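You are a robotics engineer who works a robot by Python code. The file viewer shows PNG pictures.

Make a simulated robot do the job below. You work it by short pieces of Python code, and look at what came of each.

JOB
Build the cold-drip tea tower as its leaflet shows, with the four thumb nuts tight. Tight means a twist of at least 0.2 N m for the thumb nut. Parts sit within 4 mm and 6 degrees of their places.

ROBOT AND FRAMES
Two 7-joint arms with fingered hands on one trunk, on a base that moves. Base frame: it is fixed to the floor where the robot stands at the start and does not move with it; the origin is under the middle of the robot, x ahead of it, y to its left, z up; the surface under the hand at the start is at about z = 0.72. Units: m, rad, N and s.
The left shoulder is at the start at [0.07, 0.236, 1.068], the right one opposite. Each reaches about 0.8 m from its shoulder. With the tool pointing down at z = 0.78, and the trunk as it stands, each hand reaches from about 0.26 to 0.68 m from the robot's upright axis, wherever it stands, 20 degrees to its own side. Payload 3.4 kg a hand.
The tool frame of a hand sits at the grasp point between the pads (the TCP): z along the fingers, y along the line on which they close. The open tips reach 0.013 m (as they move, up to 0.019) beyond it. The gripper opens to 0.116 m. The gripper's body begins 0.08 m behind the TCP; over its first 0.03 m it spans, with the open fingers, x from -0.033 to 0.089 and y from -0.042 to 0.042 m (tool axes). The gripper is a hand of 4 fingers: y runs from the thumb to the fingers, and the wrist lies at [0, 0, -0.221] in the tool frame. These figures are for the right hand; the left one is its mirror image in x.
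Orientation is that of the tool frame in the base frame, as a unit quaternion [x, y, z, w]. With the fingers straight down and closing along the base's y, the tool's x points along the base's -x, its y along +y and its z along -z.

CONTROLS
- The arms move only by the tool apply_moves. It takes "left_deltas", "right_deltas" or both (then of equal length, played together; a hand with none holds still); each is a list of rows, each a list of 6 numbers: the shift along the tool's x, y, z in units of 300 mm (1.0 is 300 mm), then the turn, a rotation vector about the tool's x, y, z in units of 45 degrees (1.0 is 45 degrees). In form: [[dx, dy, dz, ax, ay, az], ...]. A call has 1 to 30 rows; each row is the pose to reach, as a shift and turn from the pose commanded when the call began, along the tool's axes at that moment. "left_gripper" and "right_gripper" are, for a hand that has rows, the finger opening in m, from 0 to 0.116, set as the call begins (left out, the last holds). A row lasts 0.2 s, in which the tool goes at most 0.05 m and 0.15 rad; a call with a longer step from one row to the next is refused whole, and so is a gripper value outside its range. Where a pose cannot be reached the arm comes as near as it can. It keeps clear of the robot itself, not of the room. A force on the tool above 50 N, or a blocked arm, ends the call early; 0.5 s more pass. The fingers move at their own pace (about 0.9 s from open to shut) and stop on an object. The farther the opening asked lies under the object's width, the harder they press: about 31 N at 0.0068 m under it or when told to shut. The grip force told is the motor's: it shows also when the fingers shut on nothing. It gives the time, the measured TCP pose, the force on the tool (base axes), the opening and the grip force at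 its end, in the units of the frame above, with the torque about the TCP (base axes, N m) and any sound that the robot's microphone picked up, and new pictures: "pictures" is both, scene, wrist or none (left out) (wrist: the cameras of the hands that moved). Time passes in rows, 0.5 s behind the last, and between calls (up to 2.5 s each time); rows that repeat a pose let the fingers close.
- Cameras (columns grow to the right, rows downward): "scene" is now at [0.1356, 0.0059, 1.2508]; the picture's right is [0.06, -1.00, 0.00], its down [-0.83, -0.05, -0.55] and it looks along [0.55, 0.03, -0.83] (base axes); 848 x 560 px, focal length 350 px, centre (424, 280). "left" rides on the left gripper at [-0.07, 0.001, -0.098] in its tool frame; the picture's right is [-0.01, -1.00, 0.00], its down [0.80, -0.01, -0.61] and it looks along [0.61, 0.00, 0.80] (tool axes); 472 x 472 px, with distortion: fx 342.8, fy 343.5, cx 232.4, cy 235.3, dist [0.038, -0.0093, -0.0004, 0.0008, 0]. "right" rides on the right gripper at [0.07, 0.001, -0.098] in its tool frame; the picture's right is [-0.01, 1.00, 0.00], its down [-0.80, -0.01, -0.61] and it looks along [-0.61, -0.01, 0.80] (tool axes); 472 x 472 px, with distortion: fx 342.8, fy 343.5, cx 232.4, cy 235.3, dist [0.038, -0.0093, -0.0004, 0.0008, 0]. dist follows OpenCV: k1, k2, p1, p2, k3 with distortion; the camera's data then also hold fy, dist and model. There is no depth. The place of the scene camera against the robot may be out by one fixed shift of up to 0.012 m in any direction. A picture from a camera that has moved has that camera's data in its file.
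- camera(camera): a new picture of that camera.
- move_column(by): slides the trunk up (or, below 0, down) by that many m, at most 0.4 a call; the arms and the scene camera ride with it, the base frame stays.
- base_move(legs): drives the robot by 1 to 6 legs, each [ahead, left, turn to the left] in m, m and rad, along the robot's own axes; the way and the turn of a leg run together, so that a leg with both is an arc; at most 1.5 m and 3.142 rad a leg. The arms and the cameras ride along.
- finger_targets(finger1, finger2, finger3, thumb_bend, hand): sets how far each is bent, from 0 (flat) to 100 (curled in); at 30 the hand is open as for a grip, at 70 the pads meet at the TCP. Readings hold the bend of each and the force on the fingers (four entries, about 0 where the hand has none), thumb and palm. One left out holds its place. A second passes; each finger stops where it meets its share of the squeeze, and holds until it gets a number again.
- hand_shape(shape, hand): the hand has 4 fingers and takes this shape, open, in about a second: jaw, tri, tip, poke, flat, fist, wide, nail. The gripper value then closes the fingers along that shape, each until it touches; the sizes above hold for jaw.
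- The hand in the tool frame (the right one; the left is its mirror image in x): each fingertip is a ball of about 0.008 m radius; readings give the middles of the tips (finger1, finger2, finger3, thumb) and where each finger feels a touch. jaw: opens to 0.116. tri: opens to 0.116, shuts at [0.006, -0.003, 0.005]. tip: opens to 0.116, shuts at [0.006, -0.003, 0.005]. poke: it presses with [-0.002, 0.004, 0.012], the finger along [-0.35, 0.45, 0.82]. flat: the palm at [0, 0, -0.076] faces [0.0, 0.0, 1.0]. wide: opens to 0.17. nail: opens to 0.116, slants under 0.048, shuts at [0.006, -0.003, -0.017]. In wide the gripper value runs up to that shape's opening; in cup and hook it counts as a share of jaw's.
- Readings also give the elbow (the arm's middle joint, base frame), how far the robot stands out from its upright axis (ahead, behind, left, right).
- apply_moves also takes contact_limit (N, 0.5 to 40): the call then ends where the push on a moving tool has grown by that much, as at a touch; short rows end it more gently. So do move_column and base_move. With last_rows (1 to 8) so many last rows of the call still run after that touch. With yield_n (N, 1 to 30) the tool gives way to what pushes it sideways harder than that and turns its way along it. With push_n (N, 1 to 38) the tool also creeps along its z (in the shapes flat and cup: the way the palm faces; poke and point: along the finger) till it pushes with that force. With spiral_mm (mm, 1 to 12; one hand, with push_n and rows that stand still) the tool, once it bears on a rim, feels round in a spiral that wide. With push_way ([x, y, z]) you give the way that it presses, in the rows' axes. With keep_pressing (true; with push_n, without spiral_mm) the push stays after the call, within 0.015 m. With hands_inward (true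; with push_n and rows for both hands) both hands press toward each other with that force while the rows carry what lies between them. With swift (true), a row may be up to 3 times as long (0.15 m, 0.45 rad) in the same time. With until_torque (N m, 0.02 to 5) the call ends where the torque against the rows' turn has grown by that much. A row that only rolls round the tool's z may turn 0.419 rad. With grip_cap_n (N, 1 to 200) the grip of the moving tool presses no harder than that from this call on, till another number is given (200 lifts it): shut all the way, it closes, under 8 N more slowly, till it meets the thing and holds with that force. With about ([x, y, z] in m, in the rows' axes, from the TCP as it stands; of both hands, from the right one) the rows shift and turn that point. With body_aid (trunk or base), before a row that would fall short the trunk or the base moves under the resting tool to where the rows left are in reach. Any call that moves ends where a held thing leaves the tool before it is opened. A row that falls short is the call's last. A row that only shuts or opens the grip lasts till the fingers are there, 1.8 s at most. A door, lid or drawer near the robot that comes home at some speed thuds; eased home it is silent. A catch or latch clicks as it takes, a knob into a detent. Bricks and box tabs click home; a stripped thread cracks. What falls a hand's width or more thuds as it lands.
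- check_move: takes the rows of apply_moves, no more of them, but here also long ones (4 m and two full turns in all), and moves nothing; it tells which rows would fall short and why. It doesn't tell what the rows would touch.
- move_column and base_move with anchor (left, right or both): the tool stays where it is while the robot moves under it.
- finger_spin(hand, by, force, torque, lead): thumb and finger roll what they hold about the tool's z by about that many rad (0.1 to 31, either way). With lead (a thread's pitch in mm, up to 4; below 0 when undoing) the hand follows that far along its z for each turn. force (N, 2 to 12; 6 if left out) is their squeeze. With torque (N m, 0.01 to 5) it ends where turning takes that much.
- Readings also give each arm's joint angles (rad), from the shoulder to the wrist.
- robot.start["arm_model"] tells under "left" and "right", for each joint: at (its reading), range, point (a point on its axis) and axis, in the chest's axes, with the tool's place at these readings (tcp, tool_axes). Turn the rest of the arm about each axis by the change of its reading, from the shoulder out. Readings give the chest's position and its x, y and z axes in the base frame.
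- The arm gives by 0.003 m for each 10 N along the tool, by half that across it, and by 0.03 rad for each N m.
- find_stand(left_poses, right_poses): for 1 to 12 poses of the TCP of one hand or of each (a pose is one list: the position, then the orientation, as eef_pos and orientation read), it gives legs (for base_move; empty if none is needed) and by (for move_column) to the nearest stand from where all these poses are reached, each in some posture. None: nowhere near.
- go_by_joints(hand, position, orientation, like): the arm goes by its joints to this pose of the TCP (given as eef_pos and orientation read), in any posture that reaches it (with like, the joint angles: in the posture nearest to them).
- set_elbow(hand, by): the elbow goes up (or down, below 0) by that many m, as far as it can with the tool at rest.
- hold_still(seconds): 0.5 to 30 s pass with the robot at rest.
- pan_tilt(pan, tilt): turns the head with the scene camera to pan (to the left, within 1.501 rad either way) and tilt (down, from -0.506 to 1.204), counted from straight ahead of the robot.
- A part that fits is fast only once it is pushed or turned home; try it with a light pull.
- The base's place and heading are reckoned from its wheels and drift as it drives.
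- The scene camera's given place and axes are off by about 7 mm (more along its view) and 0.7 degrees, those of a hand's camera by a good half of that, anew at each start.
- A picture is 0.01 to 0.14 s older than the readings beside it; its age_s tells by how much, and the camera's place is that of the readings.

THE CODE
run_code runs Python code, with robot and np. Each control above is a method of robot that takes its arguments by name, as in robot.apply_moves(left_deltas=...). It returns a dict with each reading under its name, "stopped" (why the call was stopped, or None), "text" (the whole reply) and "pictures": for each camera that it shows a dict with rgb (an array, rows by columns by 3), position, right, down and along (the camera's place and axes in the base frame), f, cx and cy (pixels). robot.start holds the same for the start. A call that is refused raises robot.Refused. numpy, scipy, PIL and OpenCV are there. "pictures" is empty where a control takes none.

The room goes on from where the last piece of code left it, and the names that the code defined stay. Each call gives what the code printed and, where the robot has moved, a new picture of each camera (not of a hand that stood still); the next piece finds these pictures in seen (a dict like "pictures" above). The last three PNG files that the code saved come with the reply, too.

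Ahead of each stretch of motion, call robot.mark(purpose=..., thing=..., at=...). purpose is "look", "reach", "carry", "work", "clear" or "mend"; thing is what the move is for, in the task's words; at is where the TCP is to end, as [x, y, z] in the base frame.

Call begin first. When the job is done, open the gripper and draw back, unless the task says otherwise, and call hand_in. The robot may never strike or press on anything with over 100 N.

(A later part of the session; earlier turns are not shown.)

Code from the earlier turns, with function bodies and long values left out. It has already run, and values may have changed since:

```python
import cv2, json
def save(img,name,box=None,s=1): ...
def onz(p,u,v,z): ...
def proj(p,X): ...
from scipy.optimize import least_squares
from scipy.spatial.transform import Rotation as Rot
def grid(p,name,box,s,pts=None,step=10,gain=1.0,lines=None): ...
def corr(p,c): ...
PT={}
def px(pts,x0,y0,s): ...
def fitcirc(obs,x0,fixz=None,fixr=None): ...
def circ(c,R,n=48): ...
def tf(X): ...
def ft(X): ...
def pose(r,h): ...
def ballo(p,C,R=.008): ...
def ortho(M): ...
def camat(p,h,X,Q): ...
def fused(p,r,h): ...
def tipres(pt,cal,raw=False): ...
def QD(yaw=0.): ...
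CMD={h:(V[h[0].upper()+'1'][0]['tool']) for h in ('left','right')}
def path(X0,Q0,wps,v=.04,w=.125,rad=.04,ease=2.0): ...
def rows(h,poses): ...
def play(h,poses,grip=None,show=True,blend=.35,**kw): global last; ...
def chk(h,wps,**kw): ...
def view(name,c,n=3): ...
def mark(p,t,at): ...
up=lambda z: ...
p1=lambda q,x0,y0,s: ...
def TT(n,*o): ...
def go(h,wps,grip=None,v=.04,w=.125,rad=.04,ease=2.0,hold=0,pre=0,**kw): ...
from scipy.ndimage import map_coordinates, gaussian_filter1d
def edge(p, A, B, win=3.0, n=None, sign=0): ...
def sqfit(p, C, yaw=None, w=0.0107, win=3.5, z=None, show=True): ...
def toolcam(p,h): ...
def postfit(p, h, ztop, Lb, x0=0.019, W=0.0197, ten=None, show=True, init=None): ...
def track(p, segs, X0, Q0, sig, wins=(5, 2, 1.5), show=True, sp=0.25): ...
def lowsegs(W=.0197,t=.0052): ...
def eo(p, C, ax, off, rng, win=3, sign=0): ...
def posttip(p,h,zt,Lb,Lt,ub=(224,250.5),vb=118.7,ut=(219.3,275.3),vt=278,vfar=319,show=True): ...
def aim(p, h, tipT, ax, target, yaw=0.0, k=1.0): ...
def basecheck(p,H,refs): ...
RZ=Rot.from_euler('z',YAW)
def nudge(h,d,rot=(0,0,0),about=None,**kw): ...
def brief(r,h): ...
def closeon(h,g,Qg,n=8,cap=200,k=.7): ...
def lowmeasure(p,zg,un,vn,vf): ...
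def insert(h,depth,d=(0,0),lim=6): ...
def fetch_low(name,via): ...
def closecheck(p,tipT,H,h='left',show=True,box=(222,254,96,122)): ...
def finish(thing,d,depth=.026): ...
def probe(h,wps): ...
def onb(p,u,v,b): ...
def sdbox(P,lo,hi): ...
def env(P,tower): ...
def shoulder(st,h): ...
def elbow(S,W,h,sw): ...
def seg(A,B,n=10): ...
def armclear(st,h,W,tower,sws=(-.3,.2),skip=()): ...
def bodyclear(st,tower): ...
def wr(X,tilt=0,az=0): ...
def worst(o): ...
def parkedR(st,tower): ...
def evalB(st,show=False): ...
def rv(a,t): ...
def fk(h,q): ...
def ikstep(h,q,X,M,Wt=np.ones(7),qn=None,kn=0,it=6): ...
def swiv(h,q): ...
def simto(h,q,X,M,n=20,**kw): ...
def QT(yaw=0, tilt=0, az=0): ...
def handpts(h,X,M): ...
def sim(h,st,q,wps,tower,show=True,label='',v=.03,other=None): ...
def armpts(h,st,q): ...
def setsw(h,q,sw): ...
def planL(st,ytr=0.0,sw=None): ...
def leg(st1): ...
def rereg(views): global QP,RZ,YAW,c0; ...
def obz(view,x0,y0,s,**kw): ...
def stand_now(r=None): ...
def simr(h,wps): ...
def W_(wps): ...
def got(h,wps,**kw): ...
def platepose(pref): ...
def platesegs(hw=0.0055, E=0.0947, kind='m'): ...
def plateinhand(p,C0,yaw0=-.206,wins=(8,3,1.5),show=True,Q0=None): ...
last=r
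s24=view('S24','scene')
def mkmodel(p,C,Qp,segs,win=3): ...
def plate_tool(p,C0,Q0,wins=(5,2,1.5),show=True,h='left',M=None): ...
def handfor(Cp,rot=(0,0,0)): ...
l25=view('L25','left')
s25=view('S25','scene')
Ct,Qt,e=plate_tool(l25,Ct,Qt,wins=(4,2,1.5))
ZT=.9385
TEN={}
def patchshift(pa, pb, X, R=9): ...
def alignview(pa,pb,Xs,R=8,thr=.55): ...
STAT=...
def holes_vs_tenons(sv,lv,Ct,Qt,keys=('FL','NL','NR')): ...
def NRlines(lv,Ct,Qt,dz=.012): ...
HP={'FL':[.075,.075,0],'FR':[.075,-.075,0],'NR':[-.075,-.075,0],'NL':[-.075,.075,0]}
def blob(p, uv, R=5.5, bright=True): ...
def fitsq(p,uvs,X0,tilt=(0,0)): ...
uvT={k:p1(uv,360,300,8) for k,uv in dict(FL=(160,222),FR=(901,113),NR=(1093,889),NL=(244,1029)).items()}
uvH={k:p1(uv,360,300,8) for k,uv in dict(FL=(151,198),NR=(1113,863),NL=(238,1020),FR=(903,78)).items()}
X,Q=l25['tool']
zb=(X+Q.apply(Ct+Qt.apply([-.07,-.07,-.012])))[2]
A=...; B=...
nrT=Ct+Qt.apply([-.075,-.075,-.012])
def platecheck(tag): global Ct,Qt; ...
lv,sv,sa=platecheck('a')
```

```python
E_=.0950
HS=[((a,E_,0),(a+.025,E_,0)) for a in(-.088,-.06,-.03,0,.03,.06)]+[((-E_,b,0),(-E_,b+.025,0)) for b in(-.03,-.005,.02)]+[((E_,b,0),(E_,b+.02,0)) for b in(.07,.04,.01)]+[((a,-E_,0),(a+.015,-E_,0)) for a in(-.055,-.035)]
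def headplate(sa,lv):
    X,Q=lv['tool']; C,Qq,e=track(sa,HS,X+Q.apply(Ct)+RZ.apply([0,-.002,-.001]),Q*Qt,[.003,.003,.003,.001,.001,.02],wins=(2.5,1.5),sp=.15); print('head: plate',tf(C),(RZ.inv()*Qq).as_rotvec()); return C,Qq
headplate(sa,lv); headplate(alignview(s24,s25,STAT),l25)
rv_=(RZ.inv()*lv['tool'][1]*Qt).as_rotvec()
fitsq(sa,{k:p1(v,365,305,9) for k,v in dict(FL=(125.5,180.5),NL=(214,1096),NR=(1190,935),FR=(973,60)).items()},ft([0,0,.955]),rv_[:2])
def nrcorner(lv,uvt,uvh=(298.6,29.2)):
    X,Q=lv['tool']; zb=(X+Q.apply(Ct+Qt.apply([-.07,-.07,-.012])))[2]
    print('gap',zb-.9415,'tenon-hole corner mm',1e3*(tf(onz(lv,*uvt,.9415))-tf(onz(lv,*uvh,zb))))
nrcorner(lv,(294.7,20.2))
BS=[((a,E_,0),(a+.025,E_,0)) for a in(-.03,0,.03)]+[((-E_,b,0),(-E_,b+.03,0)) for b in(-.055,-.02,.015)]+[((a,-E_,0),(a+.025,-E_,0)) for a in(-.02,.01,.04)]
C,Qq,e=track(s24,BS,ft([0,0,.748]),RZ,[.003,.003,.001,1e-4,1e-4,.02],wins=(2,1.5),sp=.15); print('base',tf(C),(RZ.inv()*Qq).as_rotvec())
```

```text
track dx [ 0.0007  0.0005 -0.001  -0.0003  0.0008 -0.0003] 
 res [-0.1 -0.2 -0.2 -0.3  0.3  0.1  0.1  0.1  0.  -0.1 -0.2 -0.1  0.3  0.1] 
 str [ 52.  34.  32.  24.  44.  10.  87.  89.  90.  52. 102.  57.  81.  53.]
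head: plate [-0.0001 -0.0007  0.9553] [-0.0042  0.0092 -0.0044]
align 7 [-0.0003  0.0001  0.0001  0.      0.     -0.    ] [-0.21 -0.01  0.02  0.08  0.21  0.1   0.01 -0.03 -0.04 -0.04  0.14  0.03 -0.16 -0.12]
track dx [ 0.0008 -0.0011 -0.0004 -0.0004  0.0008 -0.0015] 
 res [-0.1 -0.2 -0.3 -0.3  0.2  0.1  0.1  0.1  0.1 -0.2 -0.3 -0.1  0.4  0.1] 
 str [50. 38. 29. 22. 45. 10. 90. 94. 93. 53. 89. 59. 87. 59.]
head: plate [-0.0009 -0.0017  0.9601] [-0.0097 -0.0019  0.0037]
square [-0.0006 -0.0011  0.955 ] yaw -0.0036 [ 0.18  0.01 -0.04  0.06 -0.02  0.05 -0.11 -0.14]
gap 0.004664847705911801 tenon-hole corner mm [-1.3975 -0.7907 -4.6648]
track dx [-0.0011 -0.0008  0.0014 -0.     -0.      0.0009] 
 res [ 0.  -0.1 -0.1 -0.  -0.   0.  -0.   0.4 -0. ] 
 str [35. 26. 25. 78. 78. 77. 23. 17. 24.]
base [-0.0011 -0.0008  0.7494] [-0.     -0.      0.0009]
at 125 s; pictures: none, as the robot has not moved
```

```python
r=nudge('left',[-.0006,-.0002,-.0025],rot=(.002,-.004,.004),about=nrT,v=.003,hold=1)
lv,sv,sa=platecheck('b'); headplate(sa,lv);
```

```text
left t 125.9 tab [-0.0085 -0.0696  0.9529] lean [0.016 0.027] yaw -2.939 F [-0.3, -0.1, -2.1] T [-0.19, 0.05, 0.0] gap 0.0121 ff [3.5, 6.6, 10.2, 0.0, 0.0, 0.0]
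   q [1.281, 0.429, -1.716, 2.119, 1.211, -1.518, 0.96] elbow(tab) [0.172 0.166 1.209] chest [0.1196, 0.1157, 1.2878]
   | left_touch: [[-0.0174, 0.0215, 0.0046], [0.0198, 0.03, 0.0054], [0.0174, -0.048, 0.0033], -]
plate in tool [ 0.0217 -0.0672 -0.0002] world [-0.0015  0.0011  0.9548] rot [-0.0009 -0.0012 -0.0037]
align 7 [-0.0003  0.      0.0001 -0.0001  0.0001  0.    ] [-0.22  0.03  0.02  0.05  0.21  0.11  0.01 -0.03 -0.04 -0.04  0.13  0.01 -0.17 -0.14]
{'FL': array([378.2 , 324.59]), 'NL': array([388.65, 426.06]), 'NR': array([496.6 , 409.53])}
square [-0.001  -0.0012  0.9545] yaw -0.0062 [ 0.58 -0.06 -0.42  0.51 -0.08 -0.48]
track dx [ 0.0014 -0.0003 -0.0007 -0.0004  0.0007 -0.0016] 
 res [-0.1 -0.1 -0.4 -0.2  0.3  0.1  0.2  0.1  0.  -0.2 -0.3 -0.   0.3  0.1] 
 str [ 43.  39.  27.  26.  49.  10.  83.  94.  89.  52. 107.  54.  83.  50.]
head: plate [-0.0001 -0.0012  0.9532] [-0.0012 -0.0004 -0.0052]
at 126 s; pictures: scene, a.png, b.png
```

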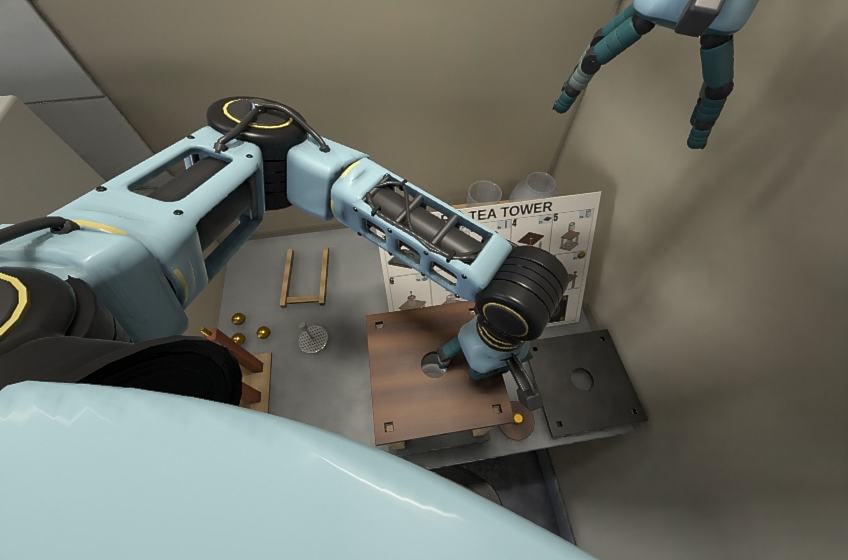

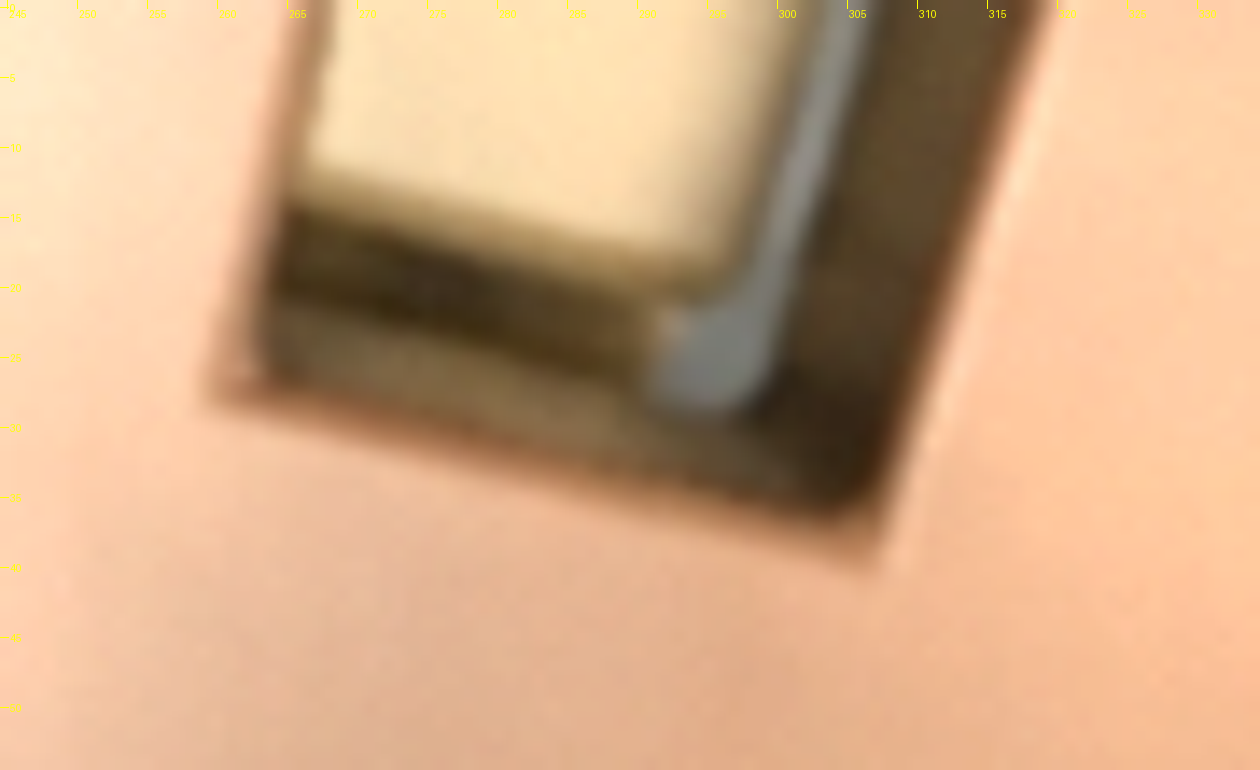

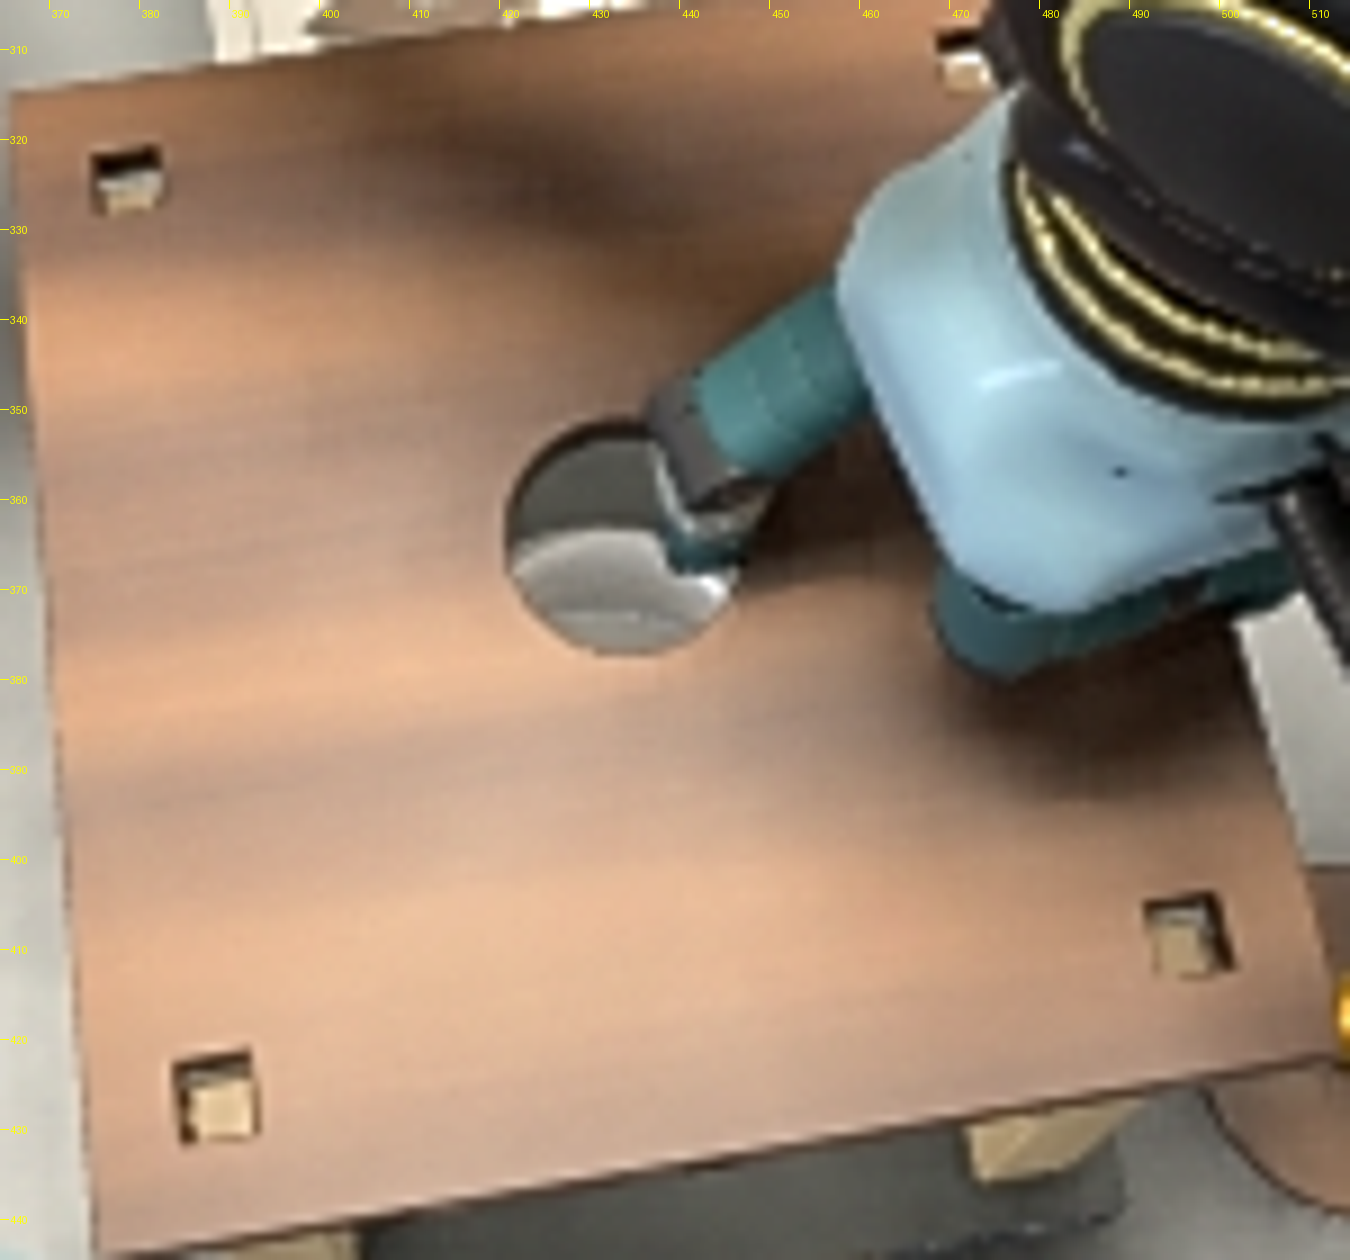

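```python
import inspect
lv,sv,sa=platecheck('x')
headplate(sa,lv)
brief(last,'left')
print([k for k in last.keys()])
```

```text
plate in tool [ 0.0217 -0.0672 -0.0002] world [-0.0015  0.0011  0.9548] rot [-0.0008 -0.0012 -0.0036]
align 7 [-0.0003  0.      0.0001 -0.0001  0.0002  0.    ] [-0.21  0.06  0.03  0.04  0.21  0.11  0.   -0.03 -0.03 -0.04  0.12  0.   -0.2  -0.15]
{'FL': array([378.21, 324.58]), 'NL': array([388.65, 426.06]), 'NR': array([496.6 , 409.54])}
square [-0.001  -0.0012  0.9545] yaw -0.0063 [ 0.58 -0.05 -0.42  0.51 -0.08 -0.48]
track dx [ 0.0014 -0.0003 -0.0007 -0.0004  0.0008 -0.0018] 
 res [-0.1 -0.1 -0.4 -0.2  0.3  0.1  0.2  0.1  0.  -0.2 -0.3 -0.   0.3  0.1] 
 str [ 43.  39.  27.  25.  49.  10.  82.  93.  89.  52. 107.  54.  83.  51.]
head: plate [-0.0001 -0.0012  0.9531] [-0.0011 -0.0005 -0.0054]
left t 125.9 tab [-0.0085 -0.0696  0.9529] lean [0.016 0.027] yaw -2.939 F [-0.3, -0.1, -2.1] T [-0.19, 0.05, 0.0] gap 0.0121 ff [3.5, 6.6, 10.2, 0.0, 0.0, 0.0]
   q [1.281, 0.429, -1.716, 2.119, 1.211, -1.518, 0.96] elbow(tab) [0.172 0.166 1.209] chest [0.1196, 0.1157, 1.2878]
   | left_touch: [[-0.0174, 0.0215, 0.0046], [0.0198, 0.03, 0.0054], [0.0174, -0.048, 0.0033], -]
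['stopped', 'text', 'clock', 'left_eef_pos', 'left_orientation', 'left_wrist_force', 'left_ft_torque', 'left_finger_gap', 'left_grip_force', 'left_shape', 'left_bend', 'left_finger forces', 'left_fingertips', 'left_touch', 'left_joint angles', 'left_elbow', 'right_eef_pos', 'right_orientation', 'right_wrist_force', 'right_ft_torque', 'right_finger_gap', 'right_grip_force', 'right_shape', 'right_bend', 'right_finger forces', 'right_fingertips', 'right_joint angles', 'right_elbow', "left joints allow a turn about the tool's z of", 'trunk travel left (down, up)', 'robot x, y, heading', 'stands out', 'chest position', 'chest axes', 'head pan, tilt', 'pictures']
at 126 s; pictures: a.png, b.png
```

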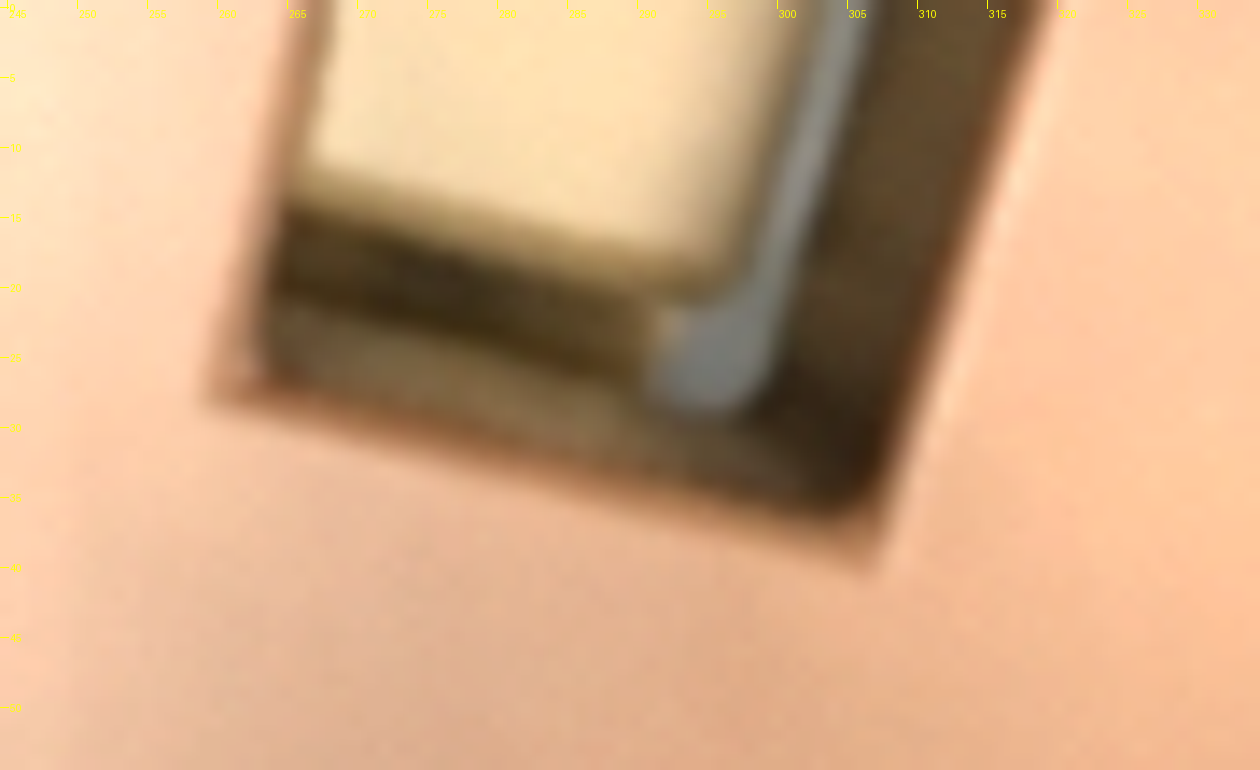

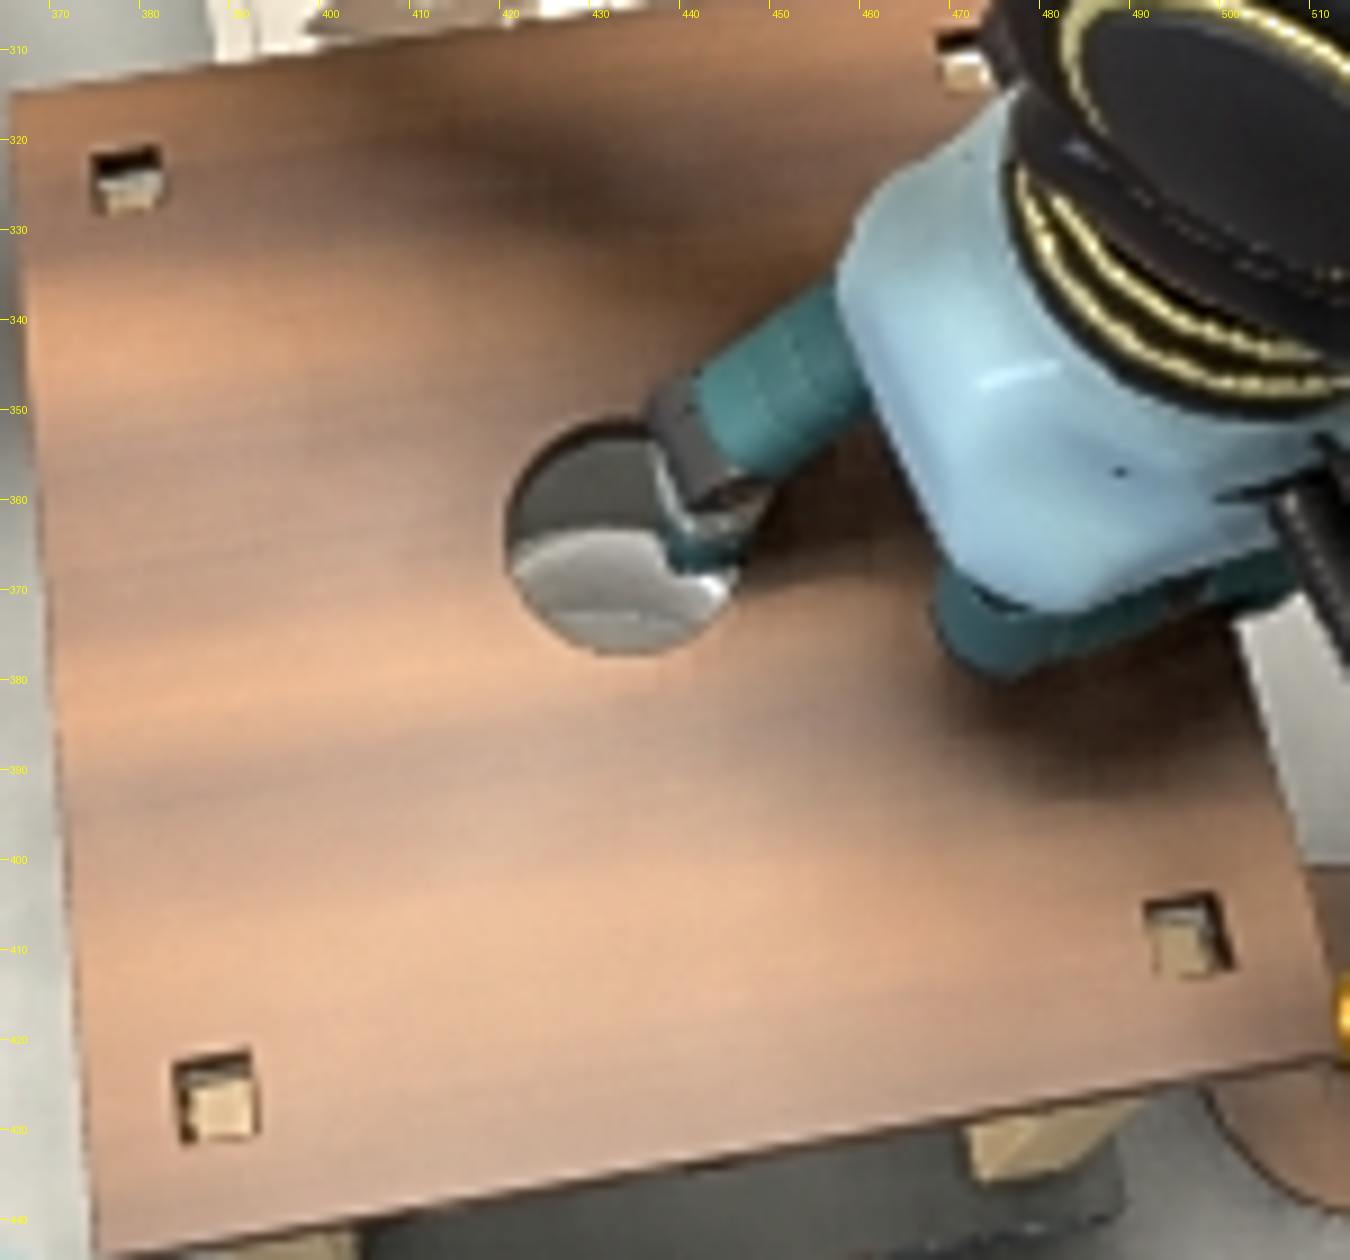

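```python
nrcorner(lv,(297.3,21.8))
mark('carry','middle plate',ft([-0.009,-0.0696,0.922]))
X,Q=CMD['left']; dR=Rot.from_rotvec(RZ.apply([0,0,.005])); X1=X+RZ.apply([-.0008,.0002,0]); X1=X1+Q.apply(nrT)-(dR*Q).apply(nrT); Q1=dR*Q
ps=[(X1,Q1)]*2+[(X1+up(-.001*i),Q1) for i in range(1,9)]
r=play('left',ps,blend=0,contact_limit=3)
lv,sv,sa=platecheck('x'); headplate(sa,lv)
```

```text
gap 0.001269614169222999 tenon-hole corner mm [-1.4345 -0.6549 -1.2696]
left t 128.2 tab [-0.0105 -0.068   0.9436] lean [0.015 0.033] yaw -2.931 F [0.2, -0.5, -2.5] T [-0.21, 0.02, 0.0] gap 0.0121 ff [3.5, 6.7, 10.1, 0.1, 0.1, 0.0]
   q [1.265, 0.428, -1.73, 2.11, 1.192, -1.51, 0.967] elbow(tab) [0.171 0.163 1.205] chest [0.1196, 0.1157, 1.2878]
   | left_touch: [[-0.0173, 0.0221, 0.0062], [0.0199, 0.0295, 0.0053], [0.017, -0.0474, 0.0029], -]
plate in tool [ 0.0218 -0.0671 -0.0002] world [-0.0033  0.0019  0.9462] rot [ 0.0056 -0.0019  0.0035]
align 7 [-0.0004  0.0001  0.0001 -0.      0.0001 -0.    ] [-0.23  0.    0.02  0.08  0.21  0.1   0.01 -0.03 -0.04 -0.04  0.12  0.02 -0.19 -0.14]
{'FL': array([378.47, 328.67]), 'NL': array([388.72, 429.22]), 'NR': array([494.91, 410.83])}
square [-0.0021 -0.0001  0.943 ] yaw 0.0049 [-0.05 -0.11  0.13  0.04 -0.09  0.05]
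track dx [ 0.0014  0.0006 -0.0004 -0.0004  0.0008 -0.0022] 
 res [-0.1 -0.1 -0.3 -0.4  0.1  0.3  0.2  0.1  0.  -0.2 -0.1 -0.2  0.4  0.1] 
 str [43. 37. 30. 25. 46. 16. 83. 91. 96. 45. 88. 96. 82. 52.]
head: plate [-0.002   0.0005  0.9448] [ 0.0053 -0.001   0.0012]
at 128 s; pictures: scene, left, a.png, b.png
```

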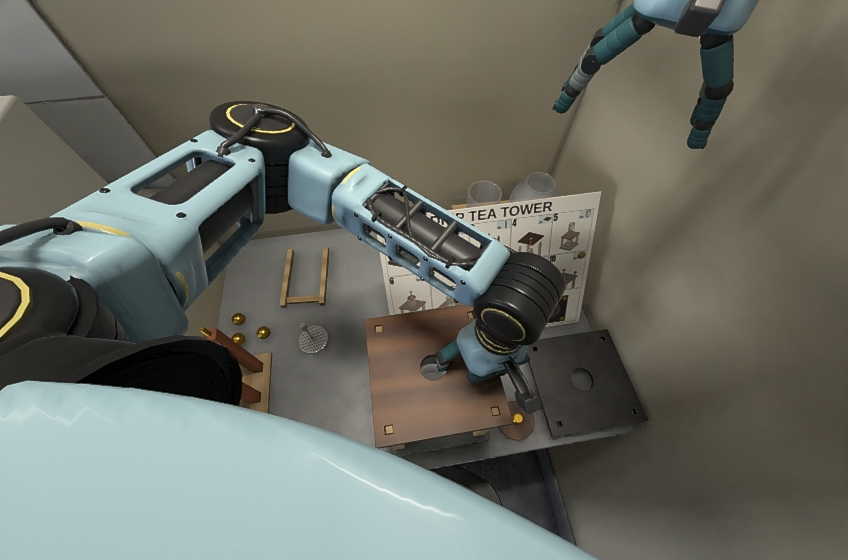

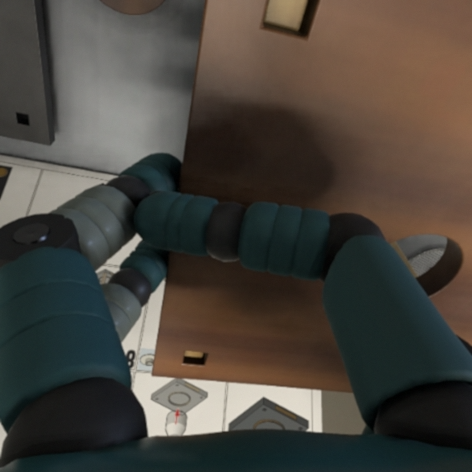

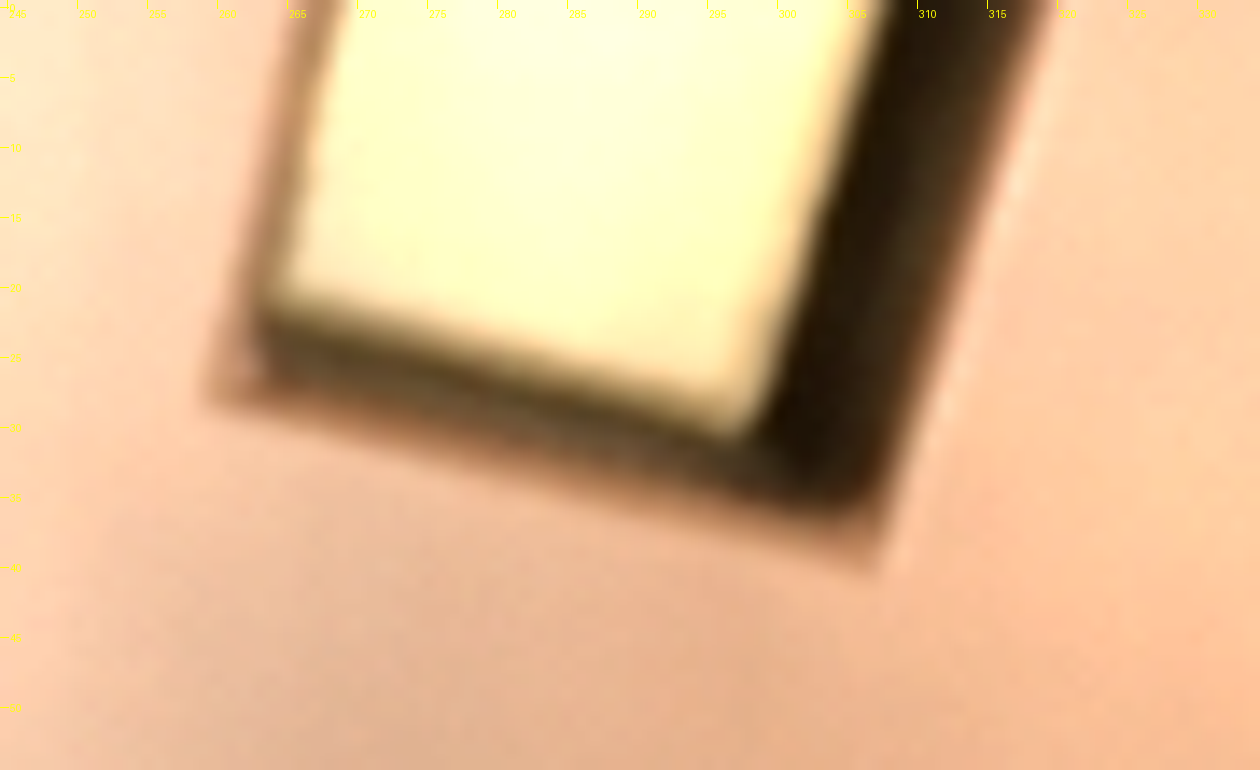

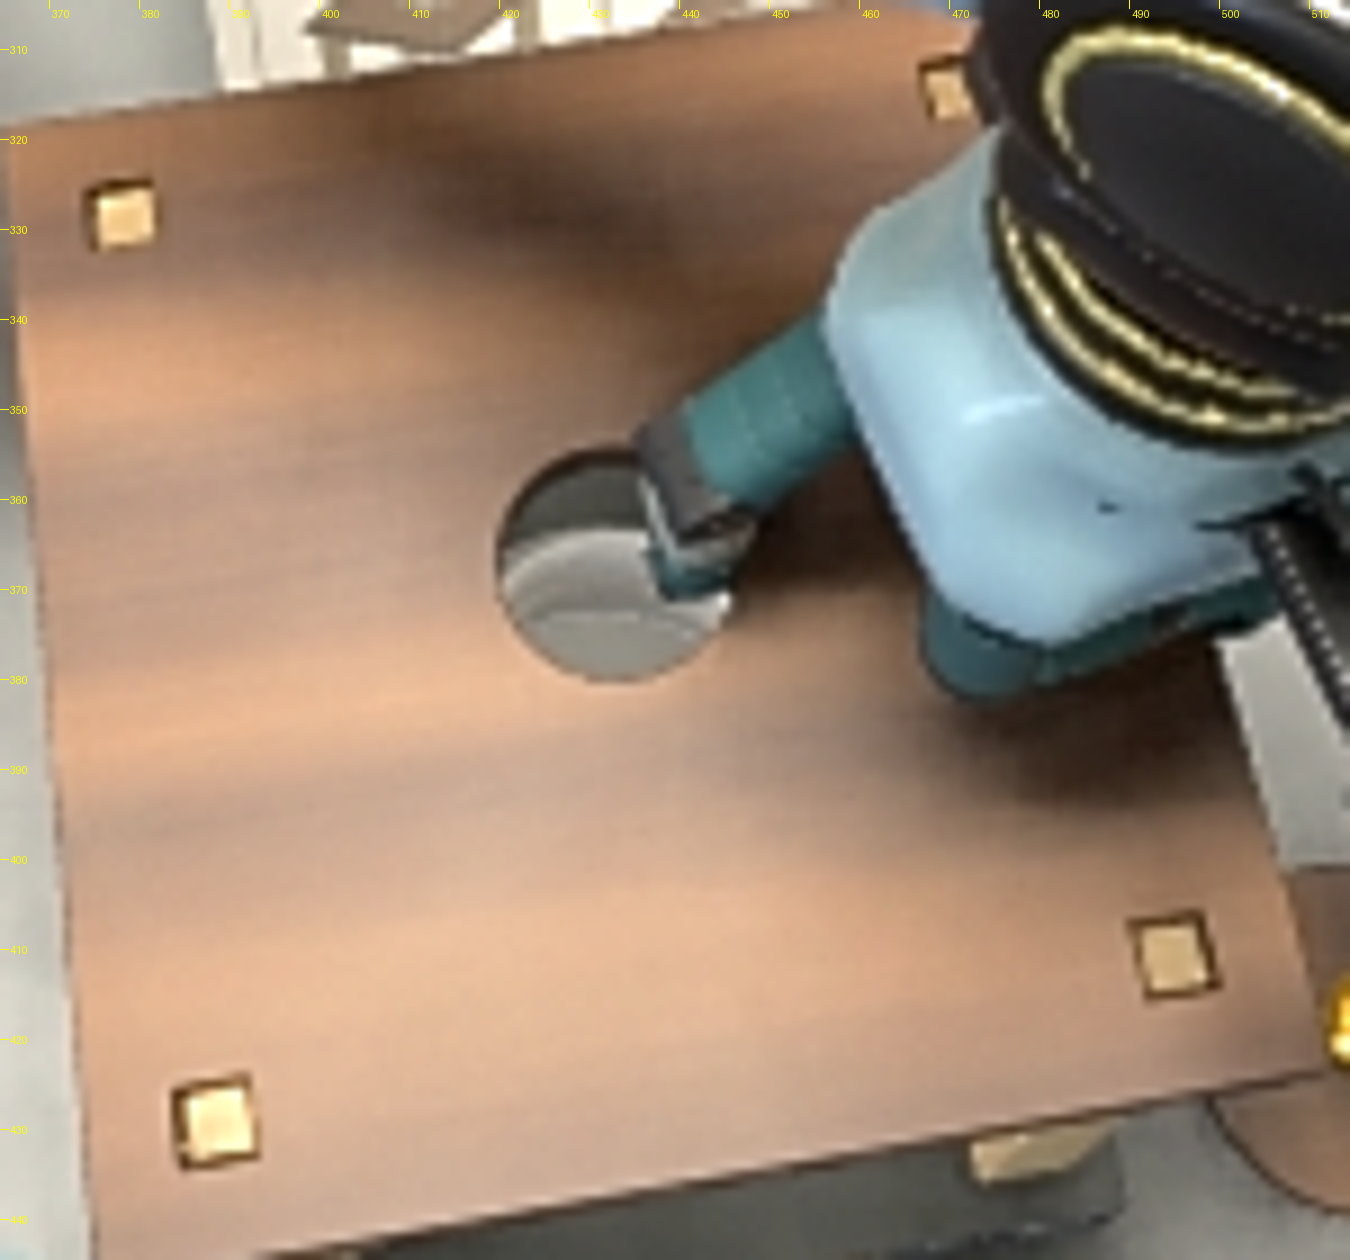

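```python
X,Q=CMD['left']; s=RZ.apply([.0006,-.0004,0])
ps=[(X+s+up(-.002*i),Q) for i in range(1,10)]+[(X+s+up(-.018-.001*i),Q) for i in range(1,7)]
r=play('left',ps,blend=0,contact_limit=3.5)
lv,sv,sa=platecheck('x'); headplate(sa,lv)
```

```text
left t 131.4 tab [-0.0094 -0.0681  0.9215] lean [0.015 0.033] yaw -2.931 F [0.5, 0.4, -0.1] T [-0.1, 0.01, -0.06] gap 0.0121 ff [3.5, 6.8, 10.0, 0.0, 0.0, 0.1]
   q [1.229, 0.419, -1.765, 2.066, 1.141, -1.473, 0.951] elbow(tab) [0.169 0.162 1.195] chest [0.1193, 0.1158, 1.2879]
   | left_touch: [[-0.0165, 0.0222, 0.0043], [0.0204, 0.0302, 0.0053], [0.0175, -0.0485, 0.0025], -]
plate in tool [ 0.0221 -0.0672 -0.0006] world [-0.002   0.0023  0.9246] rot [0.009  0.0002 0.0054]
align 7 [-0.0004  0.      0.0002 -0.0001  0.0002  0.0001] [-0.2   0.1   0.03  0.03  0.22  0.1  -0.   -0.03 -0.02 -0.04  0.09 -0.   -0.22 -0.18]
{'FL': array([380.49, 333.53]), 'NL': array([389.57, 428.42]), 'NR': array([494.87, 410.65])}
square [-0.     -0.0014  0.9247] yaw 0.0115 [-0.32 -1.69  1.64  1.08 -1.4   0.4 ]
track dx [ 0.0008 -0.0006 -0.0009 -0.0003  0.0007 -0.0055] 
 res [-0.  -0.2 -0.3 -0.3  0.2  0.2  0.2  0.1 -0.  -0.2 -0.1 -0.1  0.3  0.1] 
 str [ 45.  38.  26.  27.  45.  16.  81.  83.  92.  48.  73. 133.  72.  49.]
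head: plate [-0.0012 -0.0003  0.9226] [ 0.0086  0.0009 -0.0001]
at 131 s; pictures: scene, left, a.png, b.png
```

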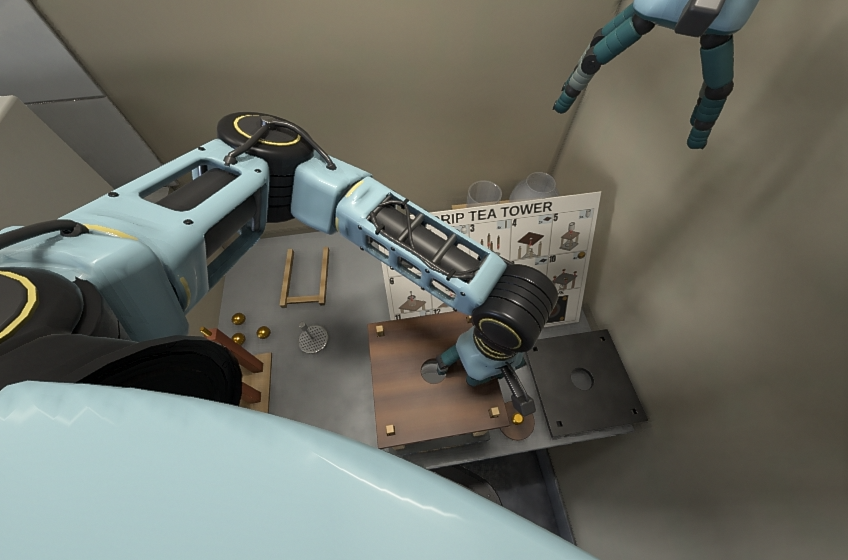

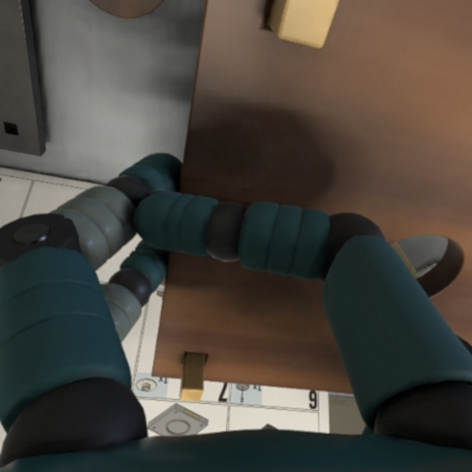

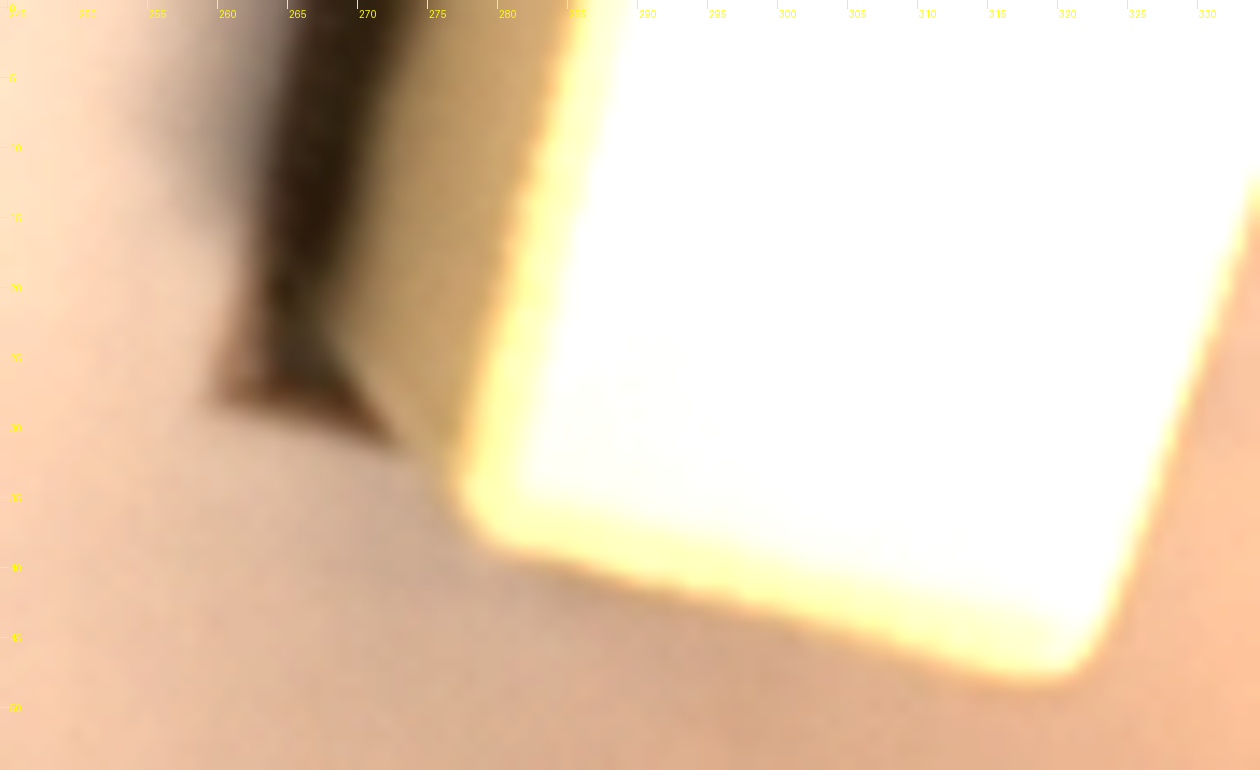

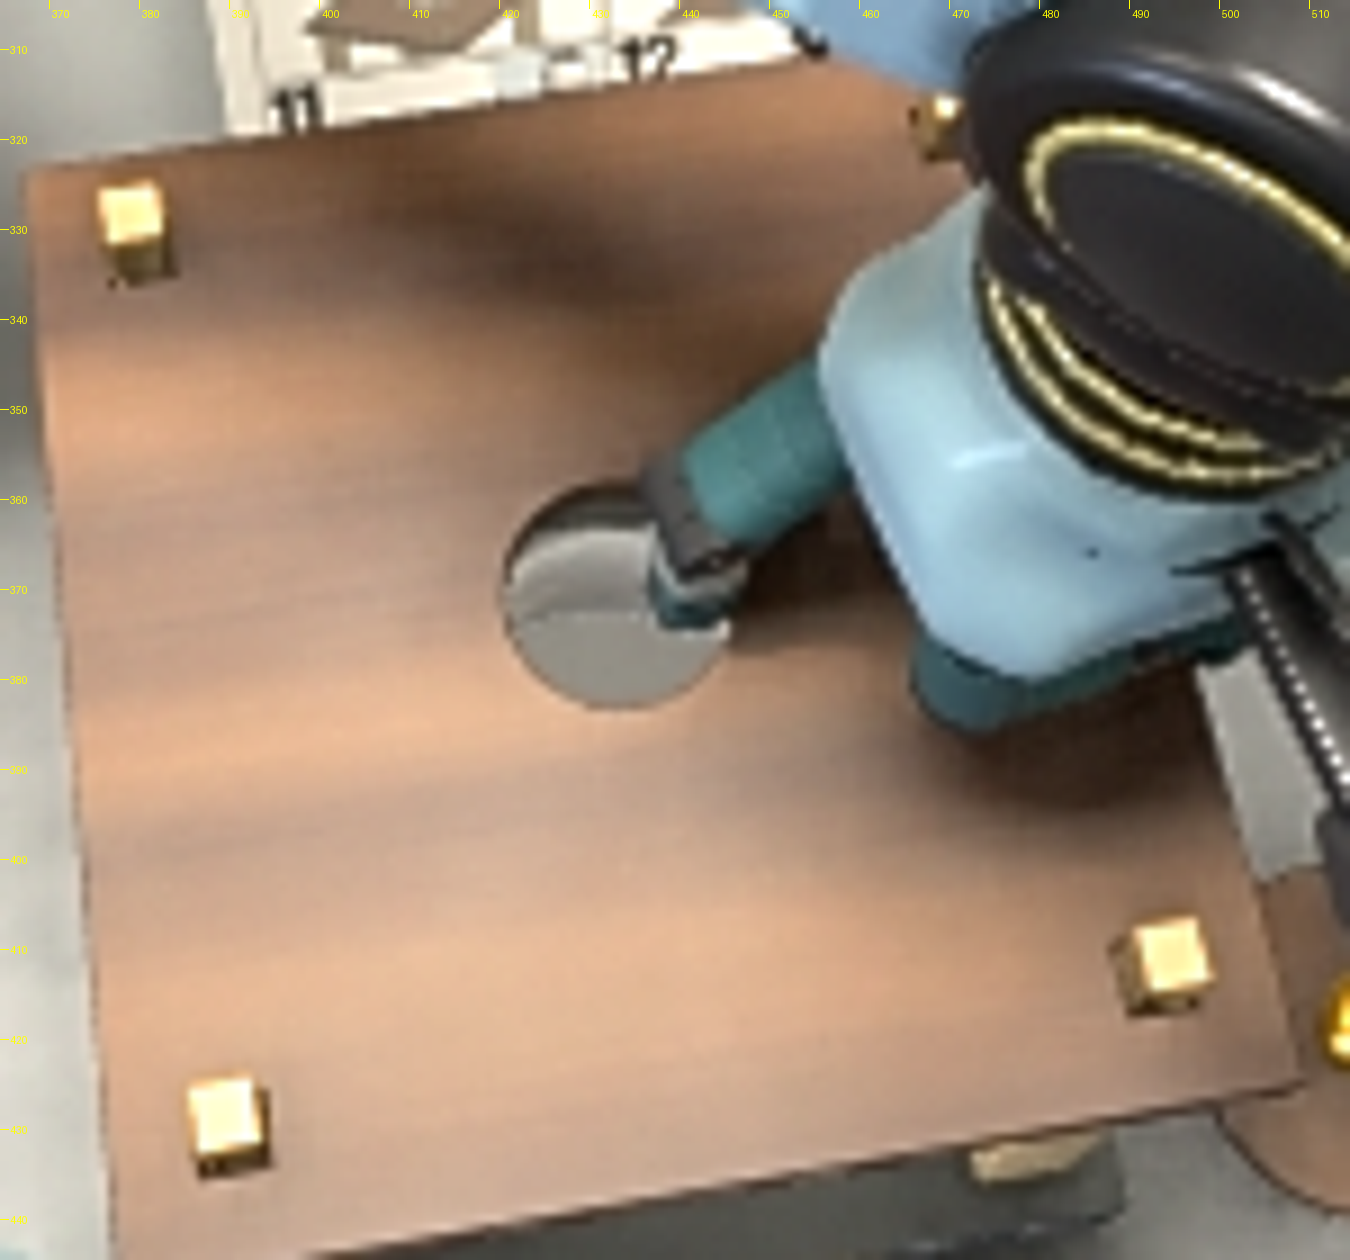

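```python
print(last['left_bend'], last['left_fingertips'])
mark('clear','middle plate',ft([-0.009,-0.068,0.99]))
last=robot.finger_targets(finger1=44,finger2=40,finger3=31,hand='left'); brief(last,'left'); print(last['left_bend'], last['left_fingertips'])
lv,sv,sa=platecheck('x')
```

```text
[56.0, 51.0, 39.0, 100.0] [[-0.0195, 0.0286, 0.005], [0.0187, 0.0354, 0.0049], [0.0191, -0.0522, 0.004], [-0.0195, 0.0239, -0.0224]]
left t 132.7 tab [-0.0091 -0.0682  0.9185] lean [0.014 0.025] yaw -2.933 F [0.3, 0.7, -0.2] T [-0.02, 0.03, 0.0] gap 0.0198 ff [0.0, 0.1, 0.0, 0.0, 0.1, 0.1]
   q [1.225, 0.424, -1.766, 2.068, 1.134, -1.464, 0.951] elbow(tab) [0.167 0.164 1.195] chest [0.1194, 0.1159, 1.2878]
[44.0, 40.0, 30.0, 100.0] [[-0.0192, 0.0456, 0.0053], [0.0191, 0.0516, 0.0042], [0.0192, -0.0657, 0.0039], [-0.0191, 0.0244, -0.0226]]
plate in tool [ 0.0221 -0.0672 -0.0026] world [-0.0019  0.0015  0.9233] rot [ 0.0105 -0.0009  0.0041]
align 7 [-0.0004  0.0002  0.0001 -0.      0.0004 -0.    ] [ 0.05  0.13 -0.06 -0.    0.13  0.07 -0.08 -0.06  0.02  0.01  0.05  0.01 -0.26 -0.13]
{'FL': array([380.39, 333.45]), 'NL': array([389.59, 428.32]), 'NR': array([494.89, 410.77])}
square [-0.0002 -0.0015  0.9249] yaw 0.0112 [-0.23 -1.72  1.59  1.17 -1.43  0.33]
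at 133 s; pictures: scene, left, a.png, b.png
```

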